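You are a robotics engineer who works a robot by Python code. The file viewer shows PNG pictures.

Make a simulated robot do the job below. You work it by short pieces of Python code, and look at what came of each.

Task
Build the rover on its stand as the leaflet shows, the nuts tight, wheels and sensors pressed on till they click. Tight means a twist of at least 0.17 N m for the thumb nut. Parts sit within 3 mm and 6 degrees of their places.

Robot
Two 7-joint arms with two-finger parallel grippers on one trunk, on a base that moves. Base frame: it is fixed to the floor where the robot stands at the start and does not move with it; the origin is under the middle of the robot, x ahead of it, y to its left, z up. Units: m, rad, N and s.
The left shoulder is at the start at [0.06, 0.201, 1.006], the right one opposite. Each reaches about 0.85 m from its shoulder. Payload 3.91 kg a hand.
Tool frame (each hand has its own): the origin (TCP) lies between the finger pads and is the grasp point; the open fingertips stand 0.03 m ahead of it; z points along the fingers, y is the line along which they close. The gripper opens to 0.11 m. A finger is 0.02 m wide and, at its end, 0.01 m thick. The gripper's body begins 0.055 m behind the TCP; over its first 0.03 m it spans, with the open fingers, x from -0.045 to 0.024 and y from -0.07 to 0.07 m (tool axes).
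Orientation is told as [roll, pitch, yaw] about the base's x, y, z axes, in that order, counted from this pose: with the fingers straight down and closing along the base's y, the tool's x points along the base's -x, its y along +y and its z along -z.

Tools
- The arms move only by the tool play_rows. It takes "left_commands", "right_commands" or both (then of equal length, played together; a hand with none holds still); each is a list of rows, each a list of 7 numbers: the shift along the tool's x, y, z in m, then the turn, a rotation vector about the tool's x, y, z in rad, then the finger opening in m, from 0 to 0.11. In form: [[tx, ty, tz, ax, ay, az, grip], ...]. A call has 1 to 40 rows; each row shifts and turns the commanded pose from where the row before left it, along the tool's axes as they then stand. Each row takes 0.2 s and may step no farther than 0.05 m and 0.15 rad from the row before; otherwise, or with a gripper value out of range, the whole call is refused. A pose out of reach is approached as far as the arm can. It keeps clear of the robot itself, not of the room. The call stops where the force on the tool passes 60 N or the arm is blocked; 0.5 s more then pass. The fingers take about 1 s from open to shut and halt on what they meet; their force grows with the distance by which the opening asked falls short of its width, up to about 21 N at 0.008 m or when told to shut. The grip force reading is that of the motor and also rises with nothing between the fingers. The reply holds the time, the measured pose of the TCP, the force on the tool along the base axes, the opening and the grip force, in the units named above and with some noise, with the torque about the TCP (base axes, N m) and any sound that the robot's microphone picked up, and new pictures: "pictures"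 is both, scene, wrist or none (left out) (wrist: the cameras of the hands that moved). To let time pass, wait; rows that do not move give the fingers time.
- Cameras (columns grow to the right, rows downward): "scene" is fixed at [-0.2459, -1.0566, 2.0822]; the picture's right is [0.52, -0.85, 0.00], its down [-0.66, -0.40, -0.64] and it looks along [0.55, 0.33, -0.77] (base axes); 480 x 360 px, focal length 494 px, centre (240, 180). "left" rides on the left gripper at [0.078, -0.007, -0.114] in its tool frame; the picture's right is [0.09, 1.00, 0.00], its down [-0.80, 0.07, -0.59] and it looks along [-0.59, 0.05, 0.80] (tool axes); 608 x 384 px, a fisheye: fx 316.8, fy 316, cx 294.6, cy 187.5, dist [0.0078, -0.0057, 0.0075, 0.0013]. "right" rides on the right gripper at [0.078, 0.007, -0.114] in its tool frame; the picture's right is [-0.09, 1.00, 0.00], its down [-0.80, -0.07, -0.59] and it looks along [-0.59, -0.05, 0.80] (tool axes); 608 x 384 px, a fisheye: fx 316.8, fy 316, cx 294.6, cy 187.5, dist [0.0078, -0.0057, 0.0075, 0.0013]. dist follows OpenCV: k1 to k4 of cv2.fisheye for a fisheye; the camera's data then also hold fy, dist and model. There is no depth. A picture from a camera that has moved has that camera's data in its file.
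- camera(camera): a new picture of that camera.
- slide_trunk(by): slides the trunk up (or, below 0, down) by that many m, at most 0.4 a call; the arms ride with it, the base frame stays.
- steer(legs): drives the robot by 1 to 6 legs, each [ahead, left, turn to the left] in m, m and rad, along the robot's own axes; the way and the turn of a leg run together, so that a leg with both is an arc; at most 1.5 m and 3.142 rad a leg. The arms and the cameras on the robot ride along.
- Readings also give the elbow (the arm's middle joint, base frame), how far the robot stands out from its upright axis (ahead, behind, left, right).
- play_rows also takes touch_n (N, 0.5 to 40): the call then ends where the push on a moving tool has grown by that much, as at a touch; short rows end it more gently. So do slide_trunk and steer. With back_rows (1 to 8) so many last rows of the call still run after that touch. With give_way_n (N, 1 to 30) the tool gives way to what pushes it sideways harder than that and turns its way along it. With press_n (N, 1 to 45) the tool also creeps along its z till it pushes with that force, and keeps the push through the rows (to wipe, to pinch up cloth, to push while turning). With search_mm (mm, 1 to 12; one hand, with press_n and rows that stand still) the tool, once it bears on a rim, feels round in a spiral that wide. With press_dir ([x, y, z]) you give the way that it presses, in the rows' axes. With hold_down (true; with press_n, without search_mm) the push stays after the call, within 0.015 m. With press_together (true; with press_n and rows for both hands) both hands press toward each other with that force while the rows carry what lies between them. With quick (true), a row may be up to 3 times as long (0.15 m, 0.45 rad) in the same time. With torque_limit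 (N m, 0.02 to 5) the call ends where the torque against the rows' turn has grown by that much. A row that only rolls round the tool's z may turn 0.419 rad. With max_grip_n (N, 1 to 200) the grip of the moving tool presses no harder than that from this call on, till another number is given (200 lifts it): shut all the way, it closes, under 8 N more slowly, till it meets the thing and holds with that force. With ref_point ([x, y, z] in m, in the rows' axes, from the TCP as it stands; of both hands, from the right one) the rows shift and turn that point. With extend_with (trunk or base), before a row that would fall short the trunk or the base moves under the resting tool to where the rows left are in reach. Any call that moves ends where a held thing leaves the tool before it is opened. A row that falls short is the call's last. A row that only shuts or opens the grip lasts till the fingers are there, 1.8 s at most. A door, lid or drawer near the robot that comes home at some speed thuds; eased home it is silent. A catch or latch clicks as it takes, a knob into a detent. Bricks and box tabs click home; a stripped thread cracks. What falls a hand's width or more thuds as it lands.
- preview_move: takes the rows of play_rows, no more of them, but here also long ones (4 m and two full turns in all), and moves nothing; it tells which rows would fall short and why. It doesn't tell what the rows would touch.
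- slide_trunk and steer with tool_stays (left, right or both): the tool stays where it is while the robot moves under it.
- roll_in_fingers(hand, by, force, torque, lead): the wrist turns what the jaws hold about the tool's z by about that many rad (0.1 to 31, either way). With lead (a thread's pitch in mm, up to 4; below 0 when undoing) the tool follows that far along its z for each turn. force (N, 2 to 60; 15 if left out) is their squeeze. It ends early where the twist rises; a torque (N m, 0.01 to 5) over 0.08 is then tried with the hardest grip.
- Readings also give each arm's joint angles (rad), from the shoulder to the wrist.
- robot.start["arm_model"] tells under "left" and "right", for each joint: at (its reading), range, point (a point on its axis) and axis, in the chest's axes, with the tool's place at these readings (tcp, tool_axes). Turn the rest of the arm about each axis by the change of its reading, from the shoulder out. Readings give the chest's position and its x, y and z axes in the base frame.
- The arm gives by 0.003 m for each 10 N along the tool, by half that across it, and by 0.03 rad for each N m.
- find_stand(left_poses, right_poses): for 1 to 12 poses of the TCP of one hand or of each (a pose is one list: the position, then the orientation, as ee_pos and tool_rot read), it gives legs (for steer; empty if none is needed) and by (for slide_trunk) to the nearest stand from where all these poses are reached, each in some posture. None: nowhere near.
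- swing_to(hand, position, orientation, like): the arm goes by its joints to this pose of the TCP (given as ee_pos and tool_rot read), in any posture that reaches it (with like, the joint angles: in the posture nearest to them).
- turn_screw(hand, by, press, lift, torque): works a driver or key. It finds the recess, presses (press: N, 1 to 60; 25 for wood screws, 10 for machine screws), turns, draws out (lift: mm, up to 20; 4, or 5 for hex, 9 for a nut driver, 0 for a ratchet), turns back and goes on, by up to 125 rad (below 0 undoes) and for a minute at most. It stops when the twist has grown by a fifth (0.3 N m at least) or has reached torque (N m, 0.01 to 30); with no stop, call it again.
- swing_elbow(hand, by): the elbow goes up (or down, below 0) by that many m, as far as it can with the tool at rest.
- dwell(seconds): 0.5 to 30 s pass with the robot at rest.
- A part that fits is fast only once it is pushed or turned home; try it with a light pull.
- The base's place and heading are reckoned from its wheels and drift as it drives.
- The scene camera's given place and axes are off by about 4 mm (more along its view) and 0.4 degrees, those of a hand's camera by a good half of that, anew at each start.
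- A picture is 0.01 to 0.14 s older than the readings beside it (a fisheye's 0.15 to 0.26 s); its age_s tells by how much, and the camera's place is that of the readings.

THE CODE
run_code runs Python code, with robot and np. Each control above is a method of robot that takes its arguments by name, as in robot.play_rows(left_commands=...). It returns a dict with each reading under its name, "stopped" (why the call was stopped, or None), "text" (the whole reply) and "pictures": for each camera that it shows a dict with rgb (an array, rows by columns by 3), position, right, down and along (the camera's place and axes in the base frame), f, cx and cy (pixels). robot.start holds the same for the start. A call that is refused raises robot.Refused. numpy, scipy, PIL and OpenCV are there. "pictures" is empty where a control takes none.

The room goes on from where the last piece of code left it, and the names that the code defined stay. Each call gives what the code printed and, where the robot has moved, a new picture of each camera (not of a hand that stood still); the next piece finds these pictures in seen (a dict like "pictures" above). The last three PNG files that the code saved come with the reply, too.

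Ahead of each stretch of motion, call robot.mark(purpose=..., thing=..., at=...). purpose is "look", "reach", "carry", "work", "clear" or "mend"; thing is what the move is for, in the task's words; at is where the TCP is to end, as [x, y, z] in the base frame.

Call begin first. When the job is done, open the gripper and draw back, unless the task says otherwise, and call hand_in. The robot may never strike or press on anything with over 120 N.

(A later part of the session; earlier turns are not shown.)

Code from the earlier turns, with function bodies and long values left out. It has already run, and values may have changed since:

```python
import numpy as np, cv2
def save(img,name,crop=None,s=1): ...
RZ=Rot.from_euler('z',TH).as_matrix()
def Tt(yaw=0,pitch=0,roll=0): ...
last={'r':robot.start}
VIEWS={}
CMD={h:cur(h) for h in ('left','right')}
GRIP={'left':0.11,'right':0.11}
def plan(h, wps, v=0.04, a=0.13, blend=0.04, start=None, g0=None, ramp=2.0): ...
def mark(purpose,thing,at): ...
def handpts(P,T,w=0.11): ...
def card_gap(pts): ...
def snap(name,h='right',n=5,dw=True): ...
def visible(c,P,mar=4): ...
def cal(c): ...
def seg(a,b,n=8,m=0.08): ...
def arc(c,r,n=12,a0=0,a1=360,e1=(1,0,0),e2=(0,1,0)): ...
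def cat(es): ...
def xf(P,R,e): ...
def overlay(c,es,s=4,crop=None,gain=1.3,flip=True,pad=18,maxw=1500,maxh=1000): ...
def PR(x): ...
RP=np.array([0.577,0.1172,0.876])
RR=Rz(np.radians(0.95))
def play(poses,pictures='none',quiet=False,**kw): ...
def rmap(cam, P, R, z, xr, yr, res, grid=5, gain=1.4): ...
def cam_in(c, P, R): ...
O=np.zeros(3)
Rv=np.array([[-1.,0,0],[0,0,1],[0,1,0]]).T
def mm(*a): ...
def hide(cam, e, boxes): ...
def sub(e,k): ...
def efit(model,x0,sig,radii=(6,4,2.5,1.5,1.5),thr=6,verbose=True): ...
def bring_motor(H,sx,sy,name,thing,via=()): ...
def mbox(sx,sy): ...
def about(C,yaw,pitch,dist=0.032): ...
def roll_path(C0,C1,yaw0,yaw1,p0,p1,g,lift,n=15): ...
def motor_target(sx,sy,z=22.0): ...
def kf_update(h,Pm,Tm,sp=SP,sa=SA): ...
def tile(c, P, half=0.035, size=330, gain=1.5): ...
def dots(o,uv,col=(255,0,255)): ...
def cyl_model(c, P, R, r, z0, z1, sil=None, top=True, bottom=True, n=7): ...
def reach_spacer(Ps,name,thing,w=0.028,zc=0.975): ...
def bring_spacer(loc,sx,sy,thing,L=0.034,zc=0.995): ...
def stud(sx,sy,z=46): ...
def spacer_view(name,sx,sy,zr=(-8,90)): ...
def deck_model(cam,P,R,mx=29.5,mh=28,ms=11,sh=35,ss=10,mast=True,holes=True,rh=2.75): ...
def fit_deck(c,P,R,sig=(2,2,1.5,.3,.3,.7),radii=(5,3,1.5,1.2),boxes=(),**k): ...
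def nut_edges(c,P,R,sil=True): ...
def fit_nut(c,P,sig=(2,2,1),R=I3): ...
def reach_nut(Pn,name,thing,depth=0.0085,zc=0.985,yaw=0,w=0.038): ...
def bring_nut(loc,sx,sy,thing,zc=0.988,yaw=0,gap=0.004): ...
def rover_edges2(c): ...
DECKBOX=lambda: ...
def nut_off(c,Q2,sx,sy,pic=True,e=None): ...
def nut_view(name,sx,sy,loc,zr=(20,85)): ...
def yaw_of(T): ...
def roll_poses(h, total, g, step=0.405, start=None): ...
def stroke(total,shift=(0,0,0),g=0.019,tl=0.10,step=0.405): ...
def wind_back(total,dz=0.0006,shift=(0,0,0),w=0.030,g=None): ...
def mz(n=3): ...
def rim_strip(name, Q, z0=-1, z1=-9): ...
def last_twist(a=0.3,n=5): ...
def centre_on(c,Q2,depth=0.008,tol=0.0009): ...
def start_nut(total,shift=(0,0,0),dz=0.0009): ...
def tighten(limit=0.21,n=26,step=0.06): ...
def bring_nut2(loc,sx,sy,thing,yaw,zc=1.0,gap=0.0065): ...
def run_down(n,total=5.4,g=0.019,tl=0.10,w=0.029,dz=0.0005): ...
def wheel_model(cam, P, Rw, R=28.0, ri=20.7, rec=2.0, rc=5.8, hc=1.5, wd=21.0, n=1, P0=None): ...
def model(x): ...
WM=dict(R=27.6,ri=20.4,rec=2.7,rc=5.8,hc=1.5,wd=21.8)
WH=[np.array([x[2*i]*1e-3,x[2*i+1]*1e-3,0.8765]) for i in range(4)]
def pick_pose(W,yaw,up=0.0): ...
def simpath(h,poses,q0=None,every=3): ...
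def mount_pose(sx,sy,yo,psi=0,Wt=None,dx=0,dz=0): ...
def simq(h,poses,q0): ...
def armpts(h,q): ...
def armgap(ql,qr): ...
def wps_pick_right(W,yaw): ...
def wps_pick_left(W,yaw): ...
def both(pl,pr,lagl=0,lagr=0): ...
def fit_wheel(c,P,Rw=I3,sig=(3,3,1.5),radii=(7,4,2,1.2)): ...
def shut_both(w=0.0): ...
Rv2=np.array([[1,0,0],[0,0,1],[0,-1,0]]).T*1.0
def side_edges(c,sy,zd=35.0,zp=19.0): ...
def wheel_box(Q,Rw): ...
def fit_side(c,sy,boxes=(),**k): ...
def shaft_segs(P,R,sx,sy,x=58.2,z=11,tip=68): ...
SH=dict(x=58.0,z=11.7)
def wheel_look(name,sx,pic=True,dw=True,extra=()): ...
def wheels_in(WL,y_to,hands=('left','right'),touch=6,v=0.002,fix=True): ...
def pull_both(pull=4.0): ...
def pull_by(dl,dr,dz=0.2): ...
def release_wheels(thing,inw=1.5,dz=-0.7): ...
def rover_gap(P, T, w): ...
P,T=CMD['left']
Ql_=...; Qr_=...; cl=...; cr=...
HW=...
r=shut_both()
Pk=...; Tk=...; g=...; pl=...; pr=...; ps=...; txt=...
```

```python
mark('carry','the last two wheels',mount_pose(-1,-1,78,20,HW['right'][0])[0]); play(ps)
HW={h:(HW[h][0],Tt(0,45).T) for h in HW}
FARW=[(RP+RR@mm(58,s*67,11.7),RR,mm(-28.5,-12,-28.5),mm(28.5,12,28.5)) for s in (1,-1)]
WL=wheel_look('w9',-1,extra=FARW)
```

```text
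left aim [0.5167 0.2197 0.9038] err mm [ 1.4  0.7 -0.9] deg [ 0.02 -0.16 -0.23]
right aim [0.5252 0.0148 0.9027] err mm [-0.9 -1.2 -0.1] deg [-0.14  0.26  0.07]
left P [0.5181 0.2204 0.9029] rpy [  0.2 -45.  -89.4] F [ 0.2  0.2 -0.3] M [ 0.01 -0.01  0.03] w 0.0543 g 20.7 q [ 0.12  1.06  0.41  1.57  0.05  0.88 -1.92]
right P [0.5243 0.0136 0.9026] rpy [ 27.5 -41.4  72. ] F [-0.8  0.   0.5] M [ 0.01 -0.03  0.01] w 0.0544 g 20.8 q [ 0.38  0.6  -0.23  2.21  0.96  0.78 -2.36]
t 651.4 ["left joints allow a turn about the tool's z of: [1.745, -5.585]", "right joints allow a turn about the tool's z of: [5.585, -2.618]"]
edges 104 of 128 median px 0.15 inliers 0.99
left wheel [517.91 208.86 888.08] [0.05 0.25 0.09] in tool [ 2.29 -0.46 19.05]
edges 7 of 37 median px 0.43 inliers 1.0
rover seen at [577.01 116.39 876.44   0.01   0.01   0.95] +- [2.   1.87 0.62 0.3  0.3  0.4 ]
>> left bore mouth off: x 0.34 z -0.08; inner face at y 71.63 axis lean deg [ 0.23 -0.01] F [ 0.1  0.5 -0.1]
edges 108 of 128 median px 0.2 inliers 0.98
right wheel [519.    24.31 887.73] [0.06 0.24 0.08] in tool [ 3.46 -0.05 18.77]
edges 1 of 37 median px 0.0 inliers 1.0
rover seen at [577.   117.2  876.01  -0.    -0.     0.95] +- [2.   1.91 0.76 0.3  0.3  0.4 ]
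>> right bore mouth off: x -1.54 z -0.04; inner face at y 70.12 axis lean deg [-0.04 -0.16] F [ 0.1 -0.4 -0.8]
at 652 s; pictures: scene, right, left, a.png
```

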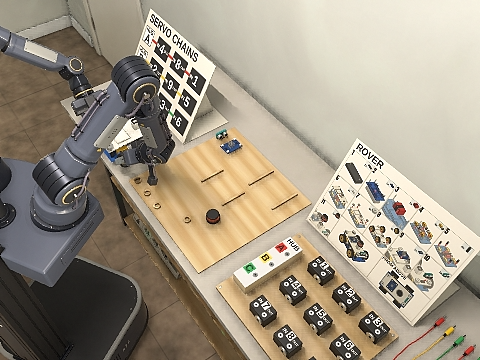

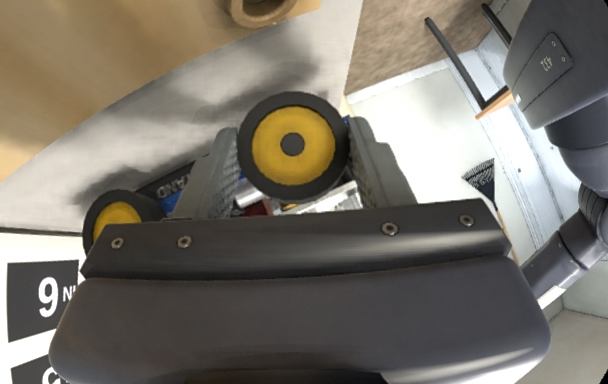

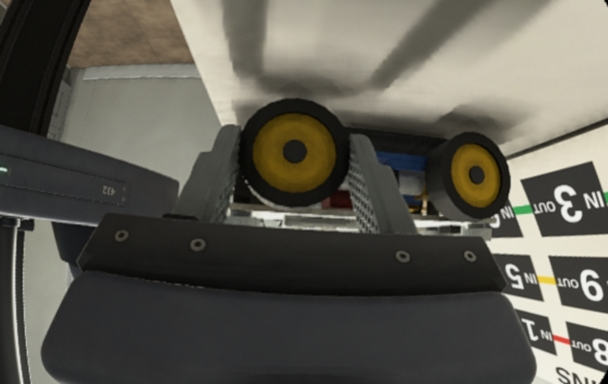

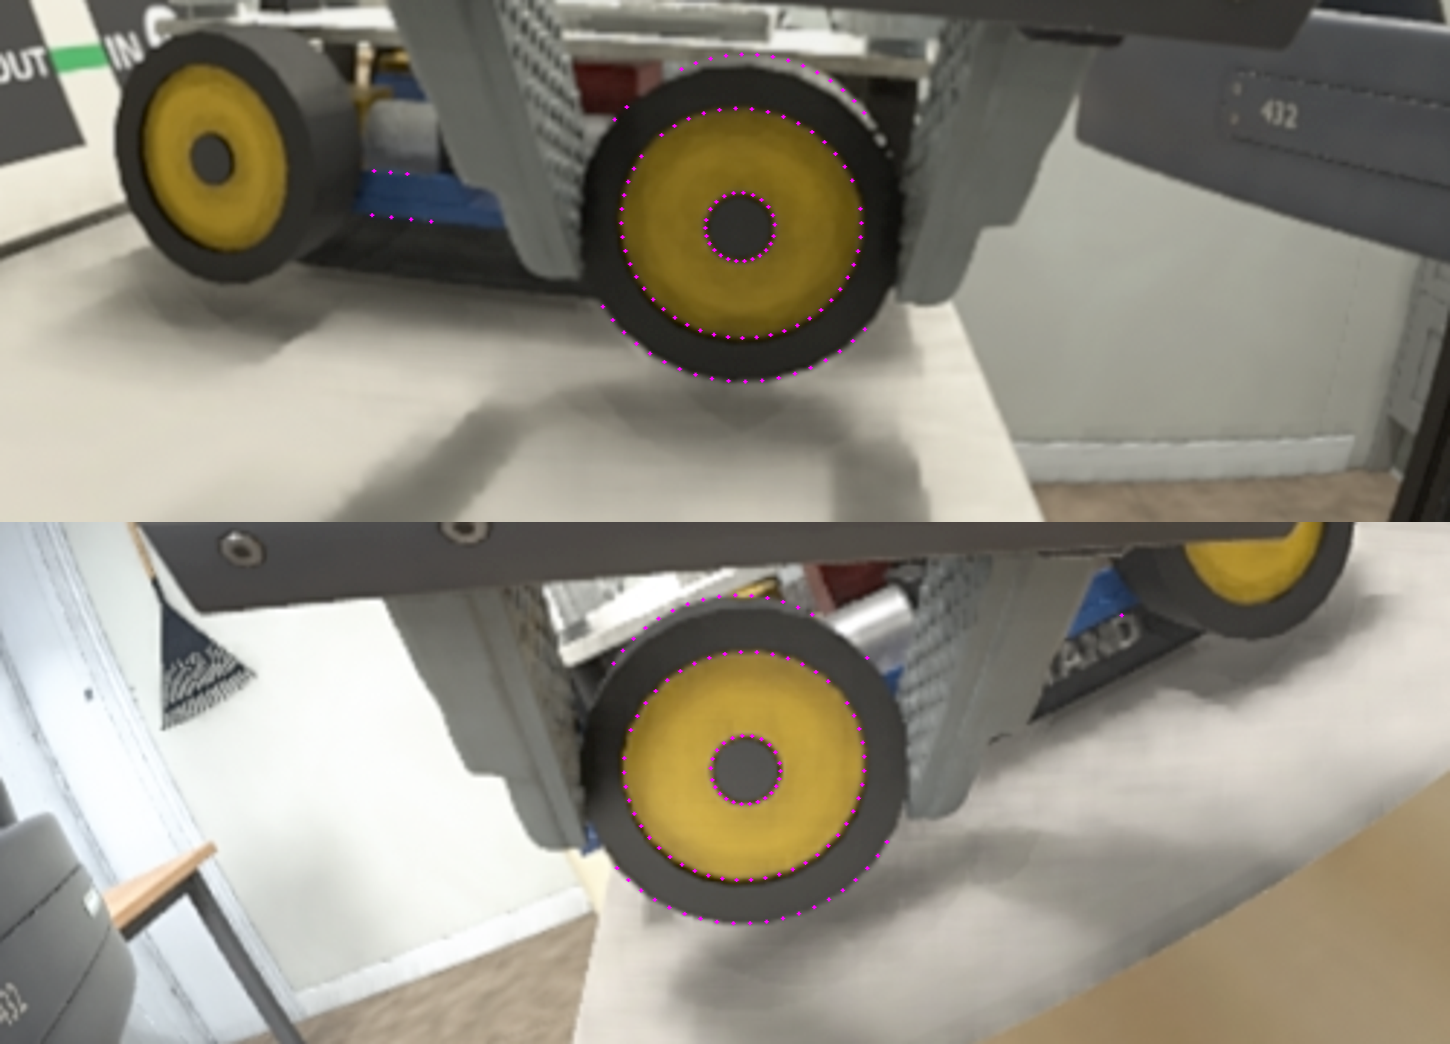

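```python
def hide_wheel(c,e,Q,Rw,r=0.0290):
    # drop points behind a wheel (outer face centre Q, axle Rw[:,2])
    o=Rw.T@(c['position']-Q); d=(e[0]-c['position'])@Rw; k=np.ones(len(d),bool)
    for z in (0,-0.011,-0.0218):
        t=(z-o[2])/d[:,2]; p=o+d*t[:,None]; k&=~((np.hypot(p[:,0],p[:,1])<r)&(t<0.999))
    return sub(e,k)
def Rwheel(sy): return np.array([[1,0,0],[0,0,-sy],[0,sy,0]]).T*1.0 @np.eye(3) if False else np.column_stack([[1,0,0],np.cross([0,sy,0],[1,0,0]),[0,sy,0]]).astype(float)
def fit_side2(c,sy,Q,Rw,sig=(2,2,2,.2,.15,.25)):
    Wf=mm(58,sy*78.3,11.7); Rf=Rwheel(sy)
    es=[side_edges(c,sy,zp=20),seg(mm(-98,sy*48,35),mm(-98,sy*48,38),3,.2),seg(mm(-98,sy*48,35),mm(-30,sy*48,35),24,.02),seg(mm(-84,sy*35,-23),mm(84,sy*35,-23),24),seg(mm(-100,sy*55,-3),mm(-100,sy*55,0),3,.2)]
    e=xf(RP,RR,cat(es)); e=hide_wheel(c,e,RP+RR@Wf,RR@Rf)
    e=sub(e,hide(c,e,[(RP,RR,mm(-97.5,-47.5,35.3),mm(97.5,47.5,38))]+[(RP+RR@mm(s*39,sy*42.5,0),RR,mm(-31,-9,1),mm(31,9,21.5)) for s in (1,-1)]))
    e=hide_wheel(c,e,Q,Rw); e=((e[0]-RP)@RR,e[1]@RR)
    ew=wheel_model(c,RP+RR@Wf,RR@Rf,**WM)
    def model(x):
        P_,R_=PR(x[:6]); return [(c,cat([xf(P_,R_,e),xf(P_+R_@(Wf+x[6:9]*1e-3),R_@Rf,ew)]))]
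    x,sd=efit(model,np.r_[RP*1e3,0,0,0.95,0,0,0],np.r_[sig,0.3,0.5,0.3],radii=(6,3.5,2,1.3),thr=4)
    print('rover seen at',x.round(2),'+-',sd[:6].round(2)); P_,R_=PR(x[:6]); return P_,R_,model(x)[0][1]
def wheel_look2(name,sx,pic=True,dw=True,new=True):
    if new: snap(name+'r',dw=dw); snap(name+'l','left',dw=False)
    out={}; ims=[]
    for h,sy in (('left',1),('right',-1)):
        c=cal(name+h[0]); Rw=c['T']@HW[h][1]
        Q,ew=fit_wheel(c,c['P']+c['T']@HW[h][0],Rw,sig=(2,2,2),radii=(5,2.5,1.2))
        P_,R_,e=fit_side2(c,sy,Q,Rw)
        Qi=Q-Rw[:,2]*0.0218; wi=R_.T@(Qi-P_)*1e3
        d=np.array([wi[0]-sx*SH['x'],abs(wi[1]),wi[2]-SH['z']]); ax=R_.T@Rw[:,2]*sy
        print('>>',h,'bore mouth off: x %.2f z %.2f; inner face at y %.2f'%(d[0],d[2],d[1]),'axis lean deg',np.degrees(ax[[0,2]]).round(2),'F',(RZ.T@np.array(last['r'][h+'_mean force'])).round(1))
        out[h]=(c,d,Q,P_,R_)
        if pic: ims.append(overlay(c,[e],4.6,crop=(210,90,530,240) if sy>0 else (70,95,390,255),gain=1.5))
    if pic: save(np.vstack(ims),'a.png')
    return out
WL=wheel_look2('w9',-1,new=False)
```

```text
edges 104 of 128 median px 0.15 inliers 0.99
left wheel [517.91 208.86 888.08] [0.05 0.25 0.09] in tool [ 2.29 -0.46 19.05]
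edges 86 of 150 median px 0.27 inliers 0.88
rover seen at [574.94 116.23 876.47  -0.13  -0.08   0.83   0.03  -0.07   0.  ] +- [0.38 0.57 0.22 0.19 0.09 0.21]
>> left bore mouth off: x 2.29 z 0.14; inner face at y 71.62 axis lean deg [0.12 0.13] F [ 0.1  0.5 -0.1]
edges 108 of 128 median px 0.2 inliers 0.98
right wheel [519.    24.31 887.73] [0.06 0.24 0.08] in tool [ 3.46 -0.05 18.77]
edges 26 of 144 median px 0.28 inliers 0.73
rover seen at [574.72 117.44 876.16  -0.07   0.06   0.9   -0.05   0.36   0.21] +- [0.78 1.2  0.42 0.19 0.13 0.24]
>> right bore mouth off: x 0.79 z -0.34; inner face at y 70.46 axis lean deg [-0.09 -0.08] F [ 0.1 -0.4 -0.8]
at 652 s; pictures: a.png
```

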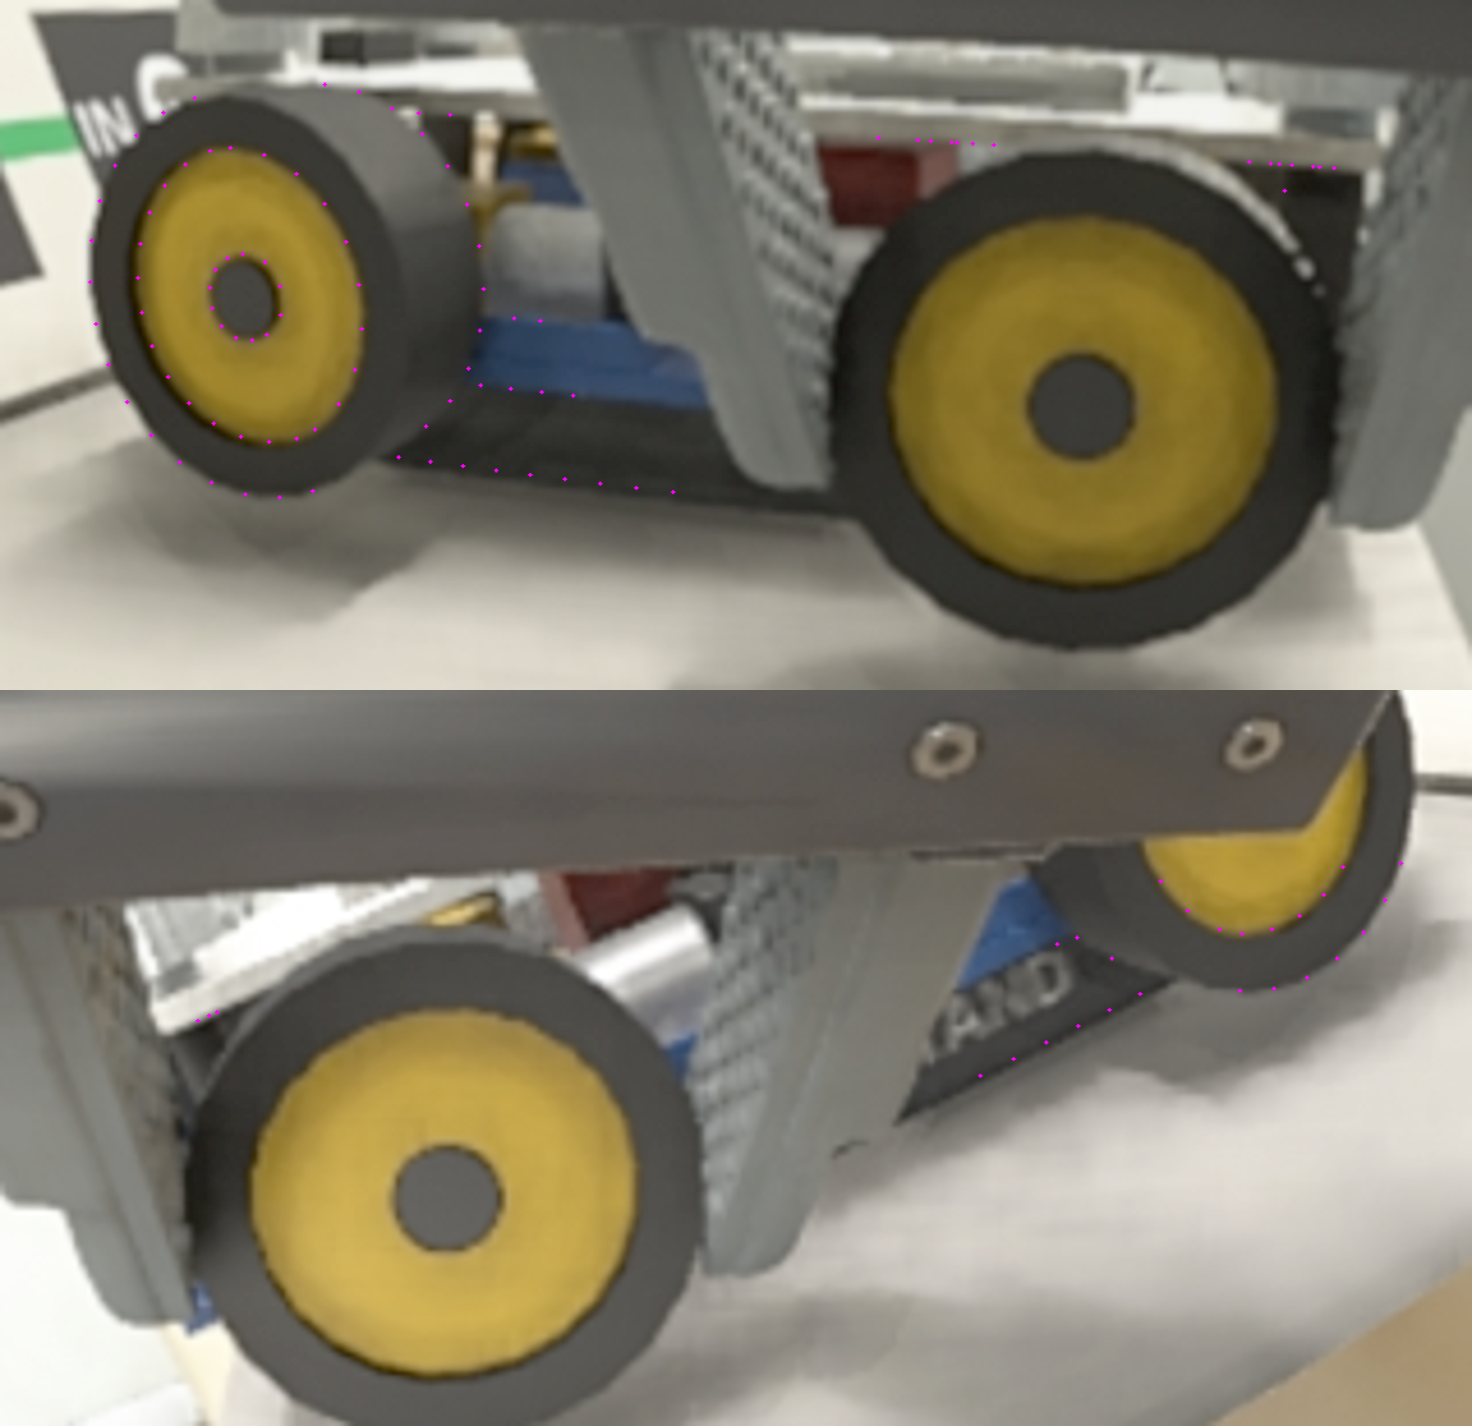

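```python
rows=[]
for h,sy in (('left',1),('right',-1)):
    Rside=Rv if sy>0 else Rv2; xr=(72,106) if sy>0 else (-106,-72); r_=[]
    c0=cal('w2'+h[0]); P0_,R0_,_=fit_side(c0,sy,[wheel_box(c0['P']+c0['T']@mm(3.5,0,18),c0['T']@Tt(0,45).T)],zp=20)
    r_.append(rmap(cam_in(c0,P0_,R0_),O,Rside,48,xr,(15,45),0.07,grid=2))
    c,d,Q,P_,R_=WL[h]; r_.append(rmap(cam_in(c,P_,R_),O,Rside,48,xr,(15,45),0.07,grid=2))
    xr2=(86,120) if sy>0 else (-120,-86)
    r_.append(rmap(cam_in(c,P_,R_),O,Rside,55,xr2,(-15,15),0.07,grid=2))
    rows.append(np.hstack(r_))
save(np.vstack(rows),'a.png')
```

```text
edges 89 of 98 median px 0.22 inliers 0.88
rover seen at [576.23 115.81 877.81  -0.03  -0.05   0.79] +- [0.33 0.53 0.35 0.28 0.15 0.32]
edges 92 of 98 median px 0.2 inliers 0.88
rover seen at [575.39 118.61 876.25   0.07   0.17   0.97] +- [0.57 0.75 0.47 0.29 0.15 0.31]
at 652 s; pictures: a.png
```

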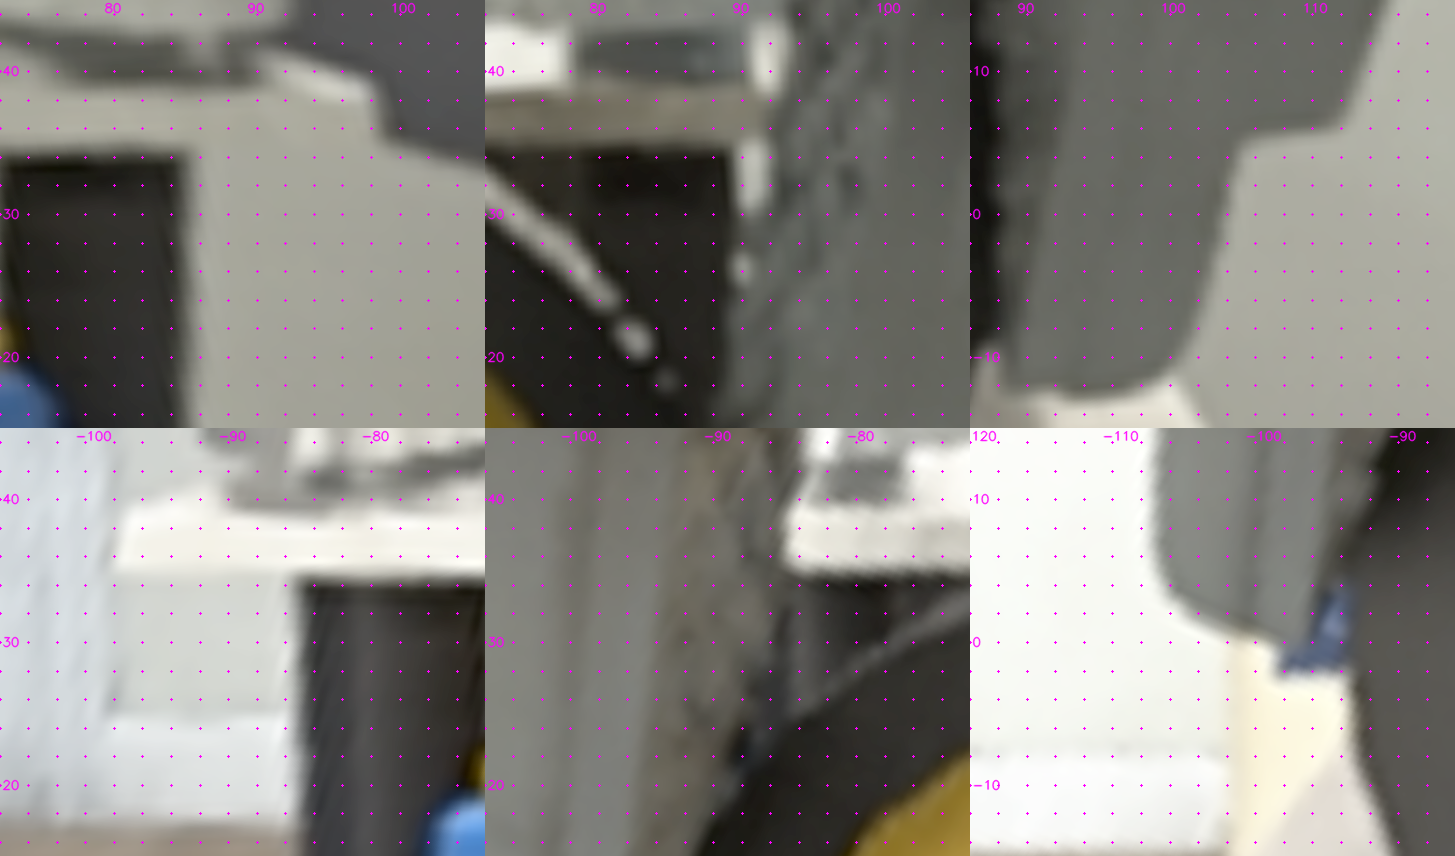

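```python
WL['left'][1][[0,2]]=(1.6,0.1); WL['right'][1][[0,2]]=(0.2,-0.6)
mark('work','the last two wheels',mount_pose(-1,-1,78,20,HW['right'][0])[0])
r=wheels_in(WL,60,touch=6); WL=wheel_look2('w10',-1)
```

```text
left aim [0.5164 0.2088 0.9032] err mm [-0.7 -0.7  1. ] deg [ 0.03 -0.12 -0.17]
right aim [0.5243 0.0243 0.9032] err mm [ 0.4 -0.1 -0.4] deg [-0.11  0.21  0.03]
left P [0.5157 0.2081 0.9042] rpy [  0.2 -45.  -89.4] F [ 0.6  0.7 -0.4] M [-0.01 -0.01  0.  ] w 0.0543 g 20.9 q [ 0.11  1.06  0.41  1.59  0.05  0.85 -1.91]
right P [0.5247 0.0242 0.9028] rpy [ 27.5 -41.4  72. ] F [-0.5  0.4  0.4] M [-0.    0.01 -0.01] w 0.0544 g 21.0 q [ 0.37  0.6  -0.22  2.2   0.98  0.76 -2.35]
t 654.0 ["left joints allow a turn about the tool's z of: [1.92, -5.585]", "right joints allow a turn about the tool's z of: [5.585, -2.618]"]
edges 105 of 128 median px 0.16 inliers 0.97
left wheel [515.93 196.97 889.26] [0.05 0.25 0.08] in tool [ 2.35 -0.45 18.95]
edges 93 of 151 median px 0.27 inliers 0.88
rover seen at [575.31 115.34 877.09  -0.12  -0.07   0.82  -0.04  -0.07  -0.08] +- [0.52 0.56 0.22 0.19 0.09 0.22]
>> left bore mouth off: x -0.22 z 0.67; inner face at y 60.65 axis lean deg [0.1  0.13] F [ 0.2 -0.5 -0.3]
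edges 107 of 128 median px 0.24 inliers 0.97
right wheel [519.01  34.69 888.  ] [0.06 0.25 0.09] in tool [ 3.5  -0.03 18.69]
edges 36 of 149 median px 0.36 inliers 0.69
rover seen at [575.05 118.78 875.39  -0.09   0.06   0.85  -0.12   0.49   0.26] +- [0.57 0.85 0.34 0.19 0.13 0.23]
>> right bore mouth off: x 0.66 z 0.69; inner face at y 61.48 axis lean deg [-0.14 -0.06] F [-0.1 -0.2  0.1]
at 655 s; pictures: scene, right, left, a.png
```

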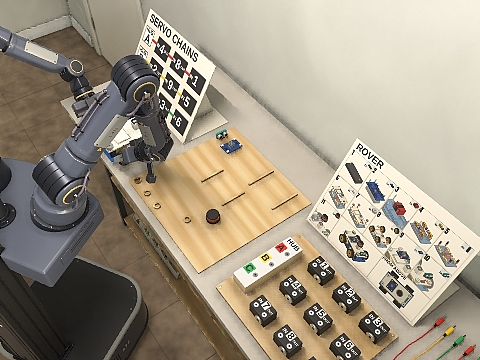

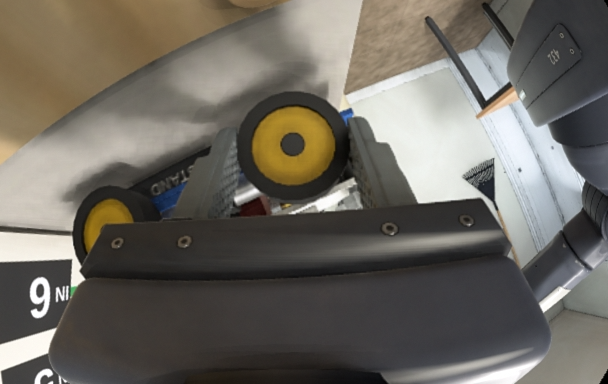

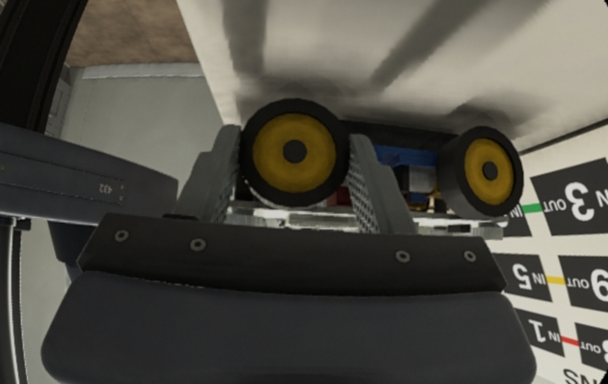

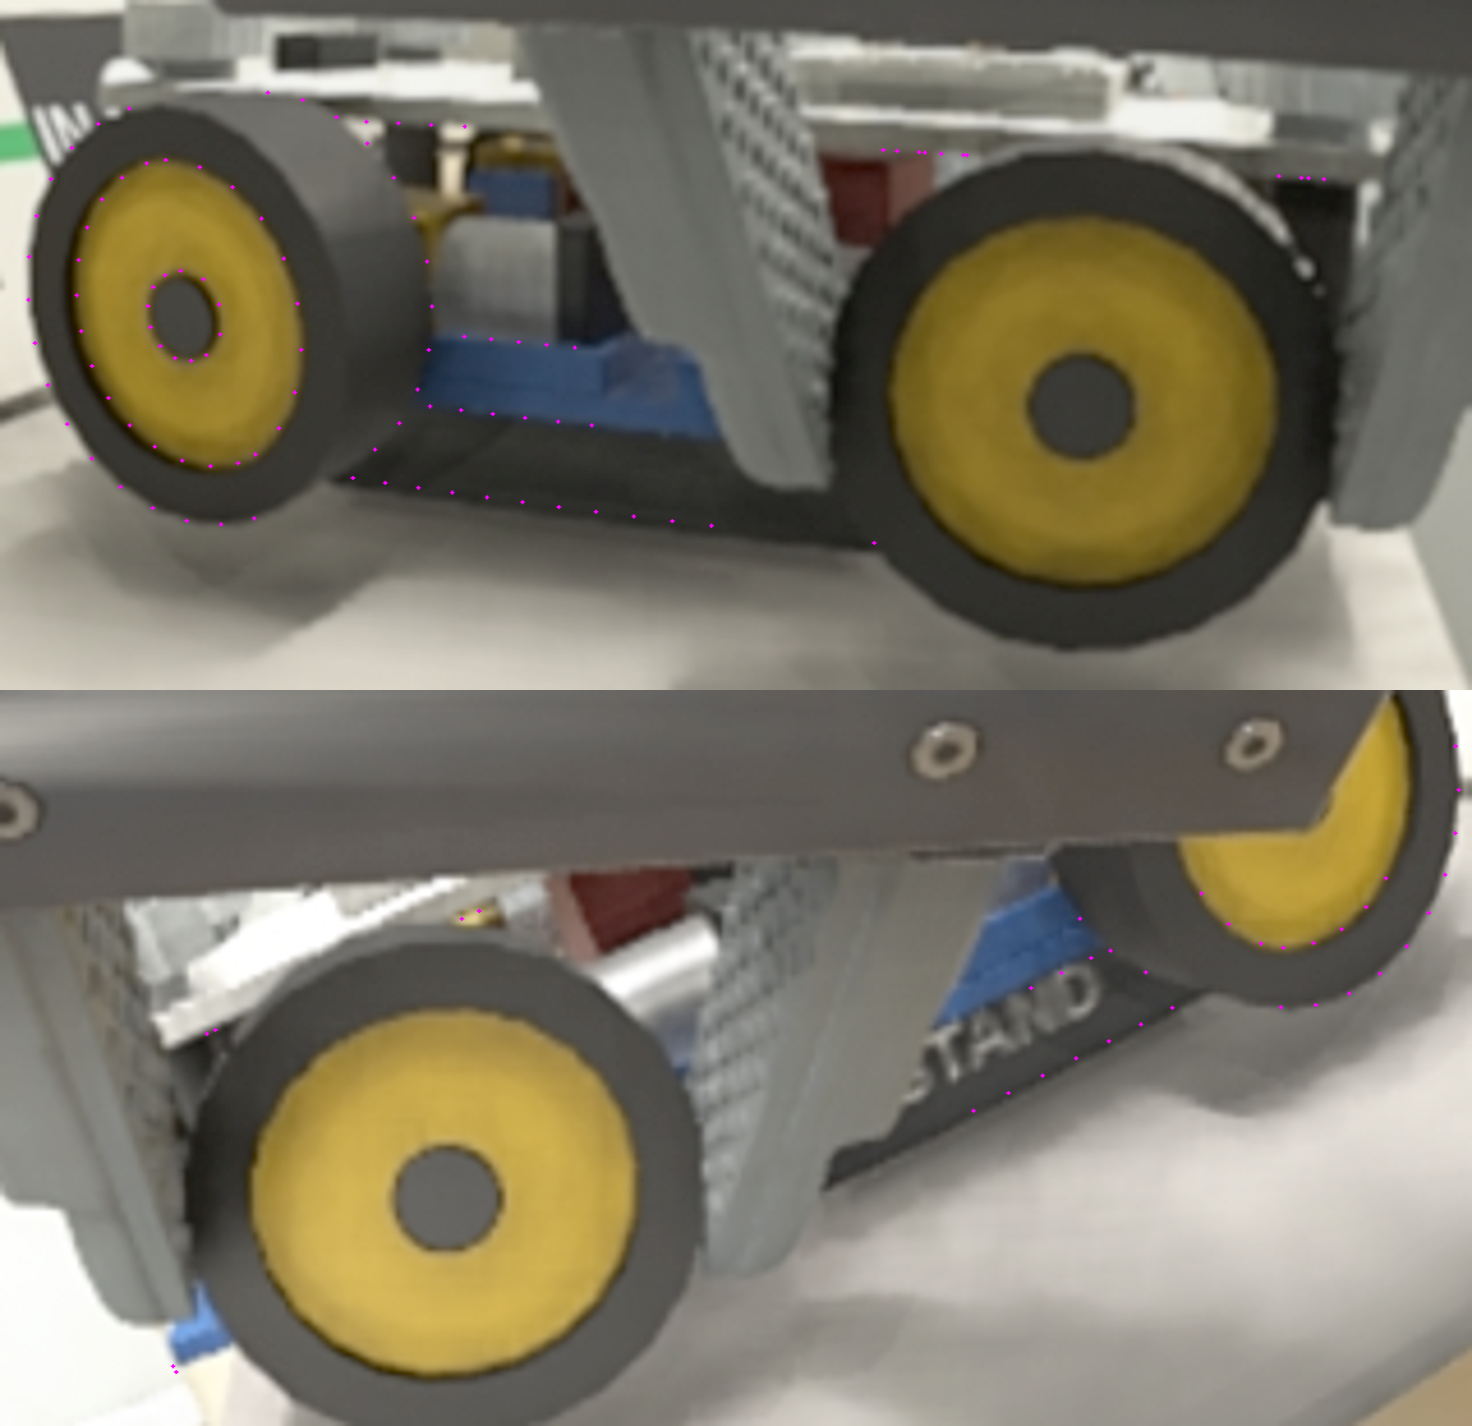

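```python
r=wheels_in(WL,52.3,touch=16,v=0.0015,fix=False); WL=wheel_look2('w11',-1)
```

```text
left aim [0.5163 0.2003 0.904 ] err mm [0.2 4.1 1. ] deg [ 0.19 -0.1  -0.02]
right aim [0.5244 0.0333 0.9029] err mm [ 0.5 -3.7  0.6] deg [-0.29  0.1  -0.2 ]
left P [0.5165 0.2044 0.905 ] rpy [  0.2 -44.8 -89.3] F [-1.  10.3  1.1] M [0.09 0.04 0.03] w 0.0543 g 21.0 q [ 0.1   1.06  0.41  1.6   0.05  0.84 -1.9 ]
right P [0.5248 0.0296 0.9035] rpy [ 27.3 -41.3  71.8] F [ -2.5 -11.3   2.9] M [-0.06  0.04  0.06] w 0.0544 g 20.4 q [ 0.35  0.61 -0.2   2.2   0.99  0.74 -2.34]
t 656.5 ["left joints allow a turn about the tool's z of: [1.92, -5.585]", "right joints allow a turn about the tool's z of: [5.585, -2.618]", 'heard: snap, snap']
edges 103 of 128 median px 0.15 inliers 0.97
left wheel [516.67 193.01 889.73] [0.05 0.25 0.09] in tool [ 2.36 -0.46 18.96]
edges 100 of 150 median px 0.43 inliers 0.72
rover seen at [575.44 115.81 876.94   0.01  -0.03   0.79  -0.04  -0.4   -0.01] +- [0.54 0.59 0.23 0.19 0.1  0.22]
>> left bore mouth off: x 0.33 z 1.01; inner face at y 56.22 axis lean deg [-0.05  0.24] F [-2.  10.   0.9]
edges 105 of 128 median px 0.2 inliers 1.0
right wheel [519.59  40.15 888.5 ] [0.06 0.25 0.09] in tool [ 3.47 -0.03 18.77]
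edges 39 of 150 median px 0.29 inliers 0.87
rover seen at [576.3  119.17 874.57  -0.19  -0.01   0.89  -0.1    0.8    0.58] +- [0.26 0.49 0.26 0.19 0.12 0.22]
>> right bore mouth off: x 0.11 z 1.92; inner face at y 56.37 axis lean deg [ 0.1  -0.15] F [ -2.  -12.4   3.4]
at 657 s; pictures: scene, right, left, a.png
```

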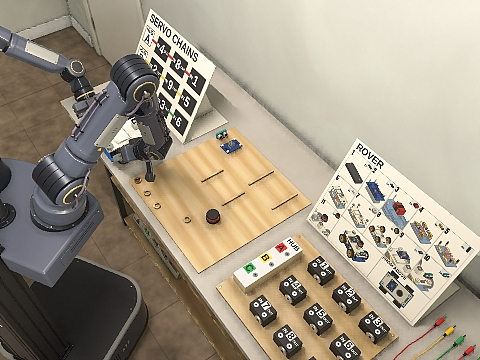

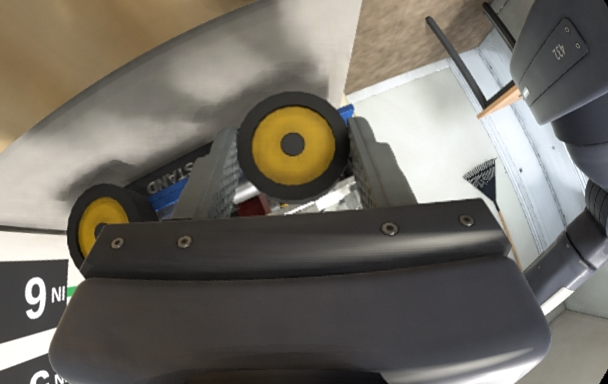

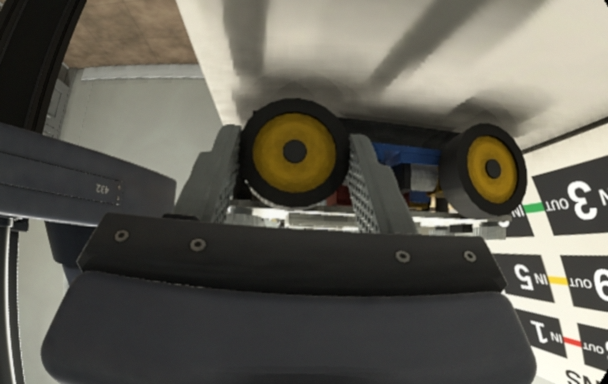

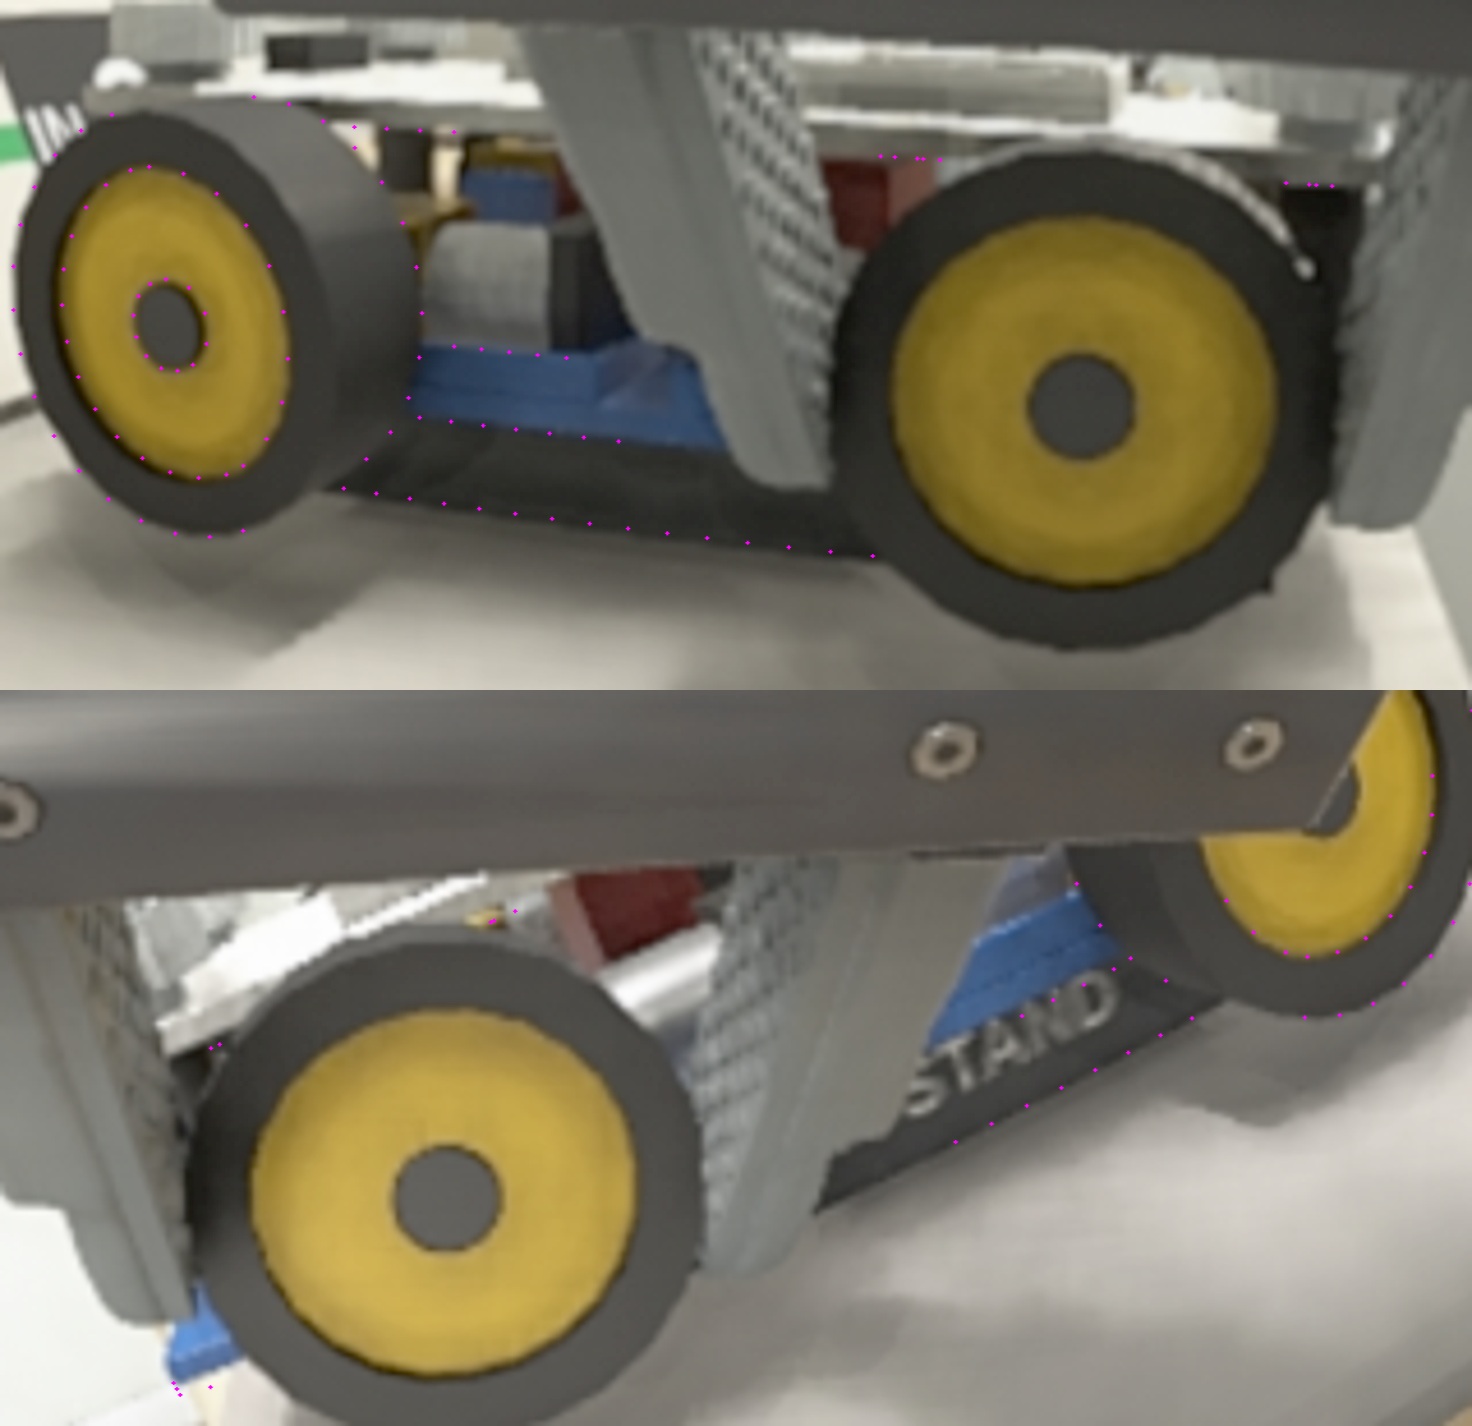

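```python
r=pull_by(5.6,5.6,dz=0.2); WL=wheel_look2('w12',-1,dw=False,pic=False)
```

```text
left force on the tool [ 1.  -1.4 -0.2] [0.5161 0.2051 0.9044]
right force on the tool [0.1 2.3 2. ] [0.5244 0.0284 0.903 ]
[]
edges 104 of 128 median px 0.15 inliers 0.98
left wheel [516.34 193.37 889.28] [0.05 0.25 0.08] in tool [ 2.33 -0.45 19.02]
edges 102 of 151 median px 0.37 inliers 0.78
rover seen at [575.12 115.79 876.88  -0.01  -0.08   0.81  -0.04  -0.31  -0.01] +- [0.54 0.57 0.22 0.19 0.1  0.22]
>> left bore mouth off: x 0.37 z 0.80; inner face at y 56.60 axis lean deg [-0.08 -0.04] F [ 1.  -1.4 -0.2]
edges 106 of 128 median px 0.22 inliers 1.0
right wheel [519.    39.24 888.1 ] [0.06 0.25 0.09] in tool [ 3.46 -0.06 18.8 ]
edges 40 of 147 median px 0.31 inliers 0.82
rover seen at [575.62 119.11 874.15  -0.2   -0.05   0.92  -0.08   0.82   0.65] +- [0.25 0.49 0.25 0.18 0.12 0.22]
>> right bore mouth off: x 0.13 z 2.12; inner face at y 57.20 axis lean deg [0.03 0.23] F [0.1 2.3 2. ]
at 658 s; pictures: scene
```

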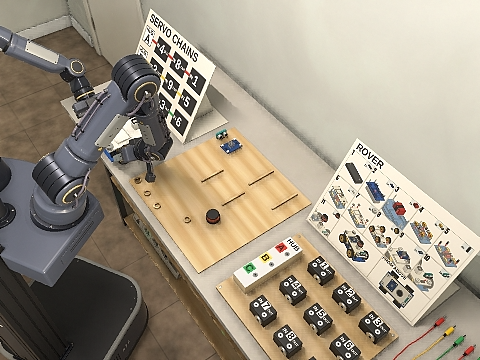

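```python
release_wheels('the last two wheels',inw=1.0,dz=-0.3)
def views_of(P,rad=0.02,maxd=0.4):
    L=[]
    for n,v in VIEWS.items():
        if v.get('hand') not in ('right','left') or n in ('r1','l1','r2','l2','r3','r4','r4b','m1','m1l','m2','m3','m4','put','s5','t','tmp') or n.startswith('leaf'): continue
        c=cal(n); D=P-c['position']
        if np.linalg.norm(D)>maxd or not visible(c,arc(P,rad,8)[0],0).all(): continue
        L.append((round(float(np.linalg.norm(D)),2),n))
    return sorted(L)
BD=np.array([0.848,-0.105,0.87]); SN=np.array([0.852,-0.045,0.875]); LD=np.array([0.625,-0.318,0.88])
LB,LS,LL=views_of(BD),views_of(SN,0.012),views_of(LD); print(LB); print(LS); print(LL)
def sheet(P,names,half,size,cols,gain=1.3):
    ims=[]
    for n in names:
        o=tile(cal(n),P,half,size,gain)[0]; cv2.putText(o,n,(3,14),0,0.5,(255,0,0),1); ims.append(o)
    while len(ims)%cols: ims.append(np.zeros_like(ims[0]))
    return np.vstack([np.hstack(ims[i:i+cols]) for i in range(0,len(ims),cols)])
save(sheet(BD,[n for _,n in LB[:6]],0.045,480,3),'a.png'); save(sheet(SN,[n for _,n in LS[:6]],0.038,480,3),'b.png'); save(sheet(LD,[n for _,n in LL[:6]],0.036,480,3,1.6),'c.png')
```

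```text
[(0.19, 'w8r'), (0.24, 'mo7'), (0.25, 'mo6'), (0.29, 'n5'), (0.31, 'f4'), (0.31, 'n3')]
[(0.22, 'mo7'), (0.24, 'mo1'), (0.31, 'f4'), (0.33, 'd1'), (0.33, 'n5'), (0.35, 'n3')]
[(0.17, 'f1'), (0.19, 'w1l'), (0.32, 'n2'), (0.36, 's1')]
at 660 s; pictures: scene, right, left, a.png, b.png, c.png
```

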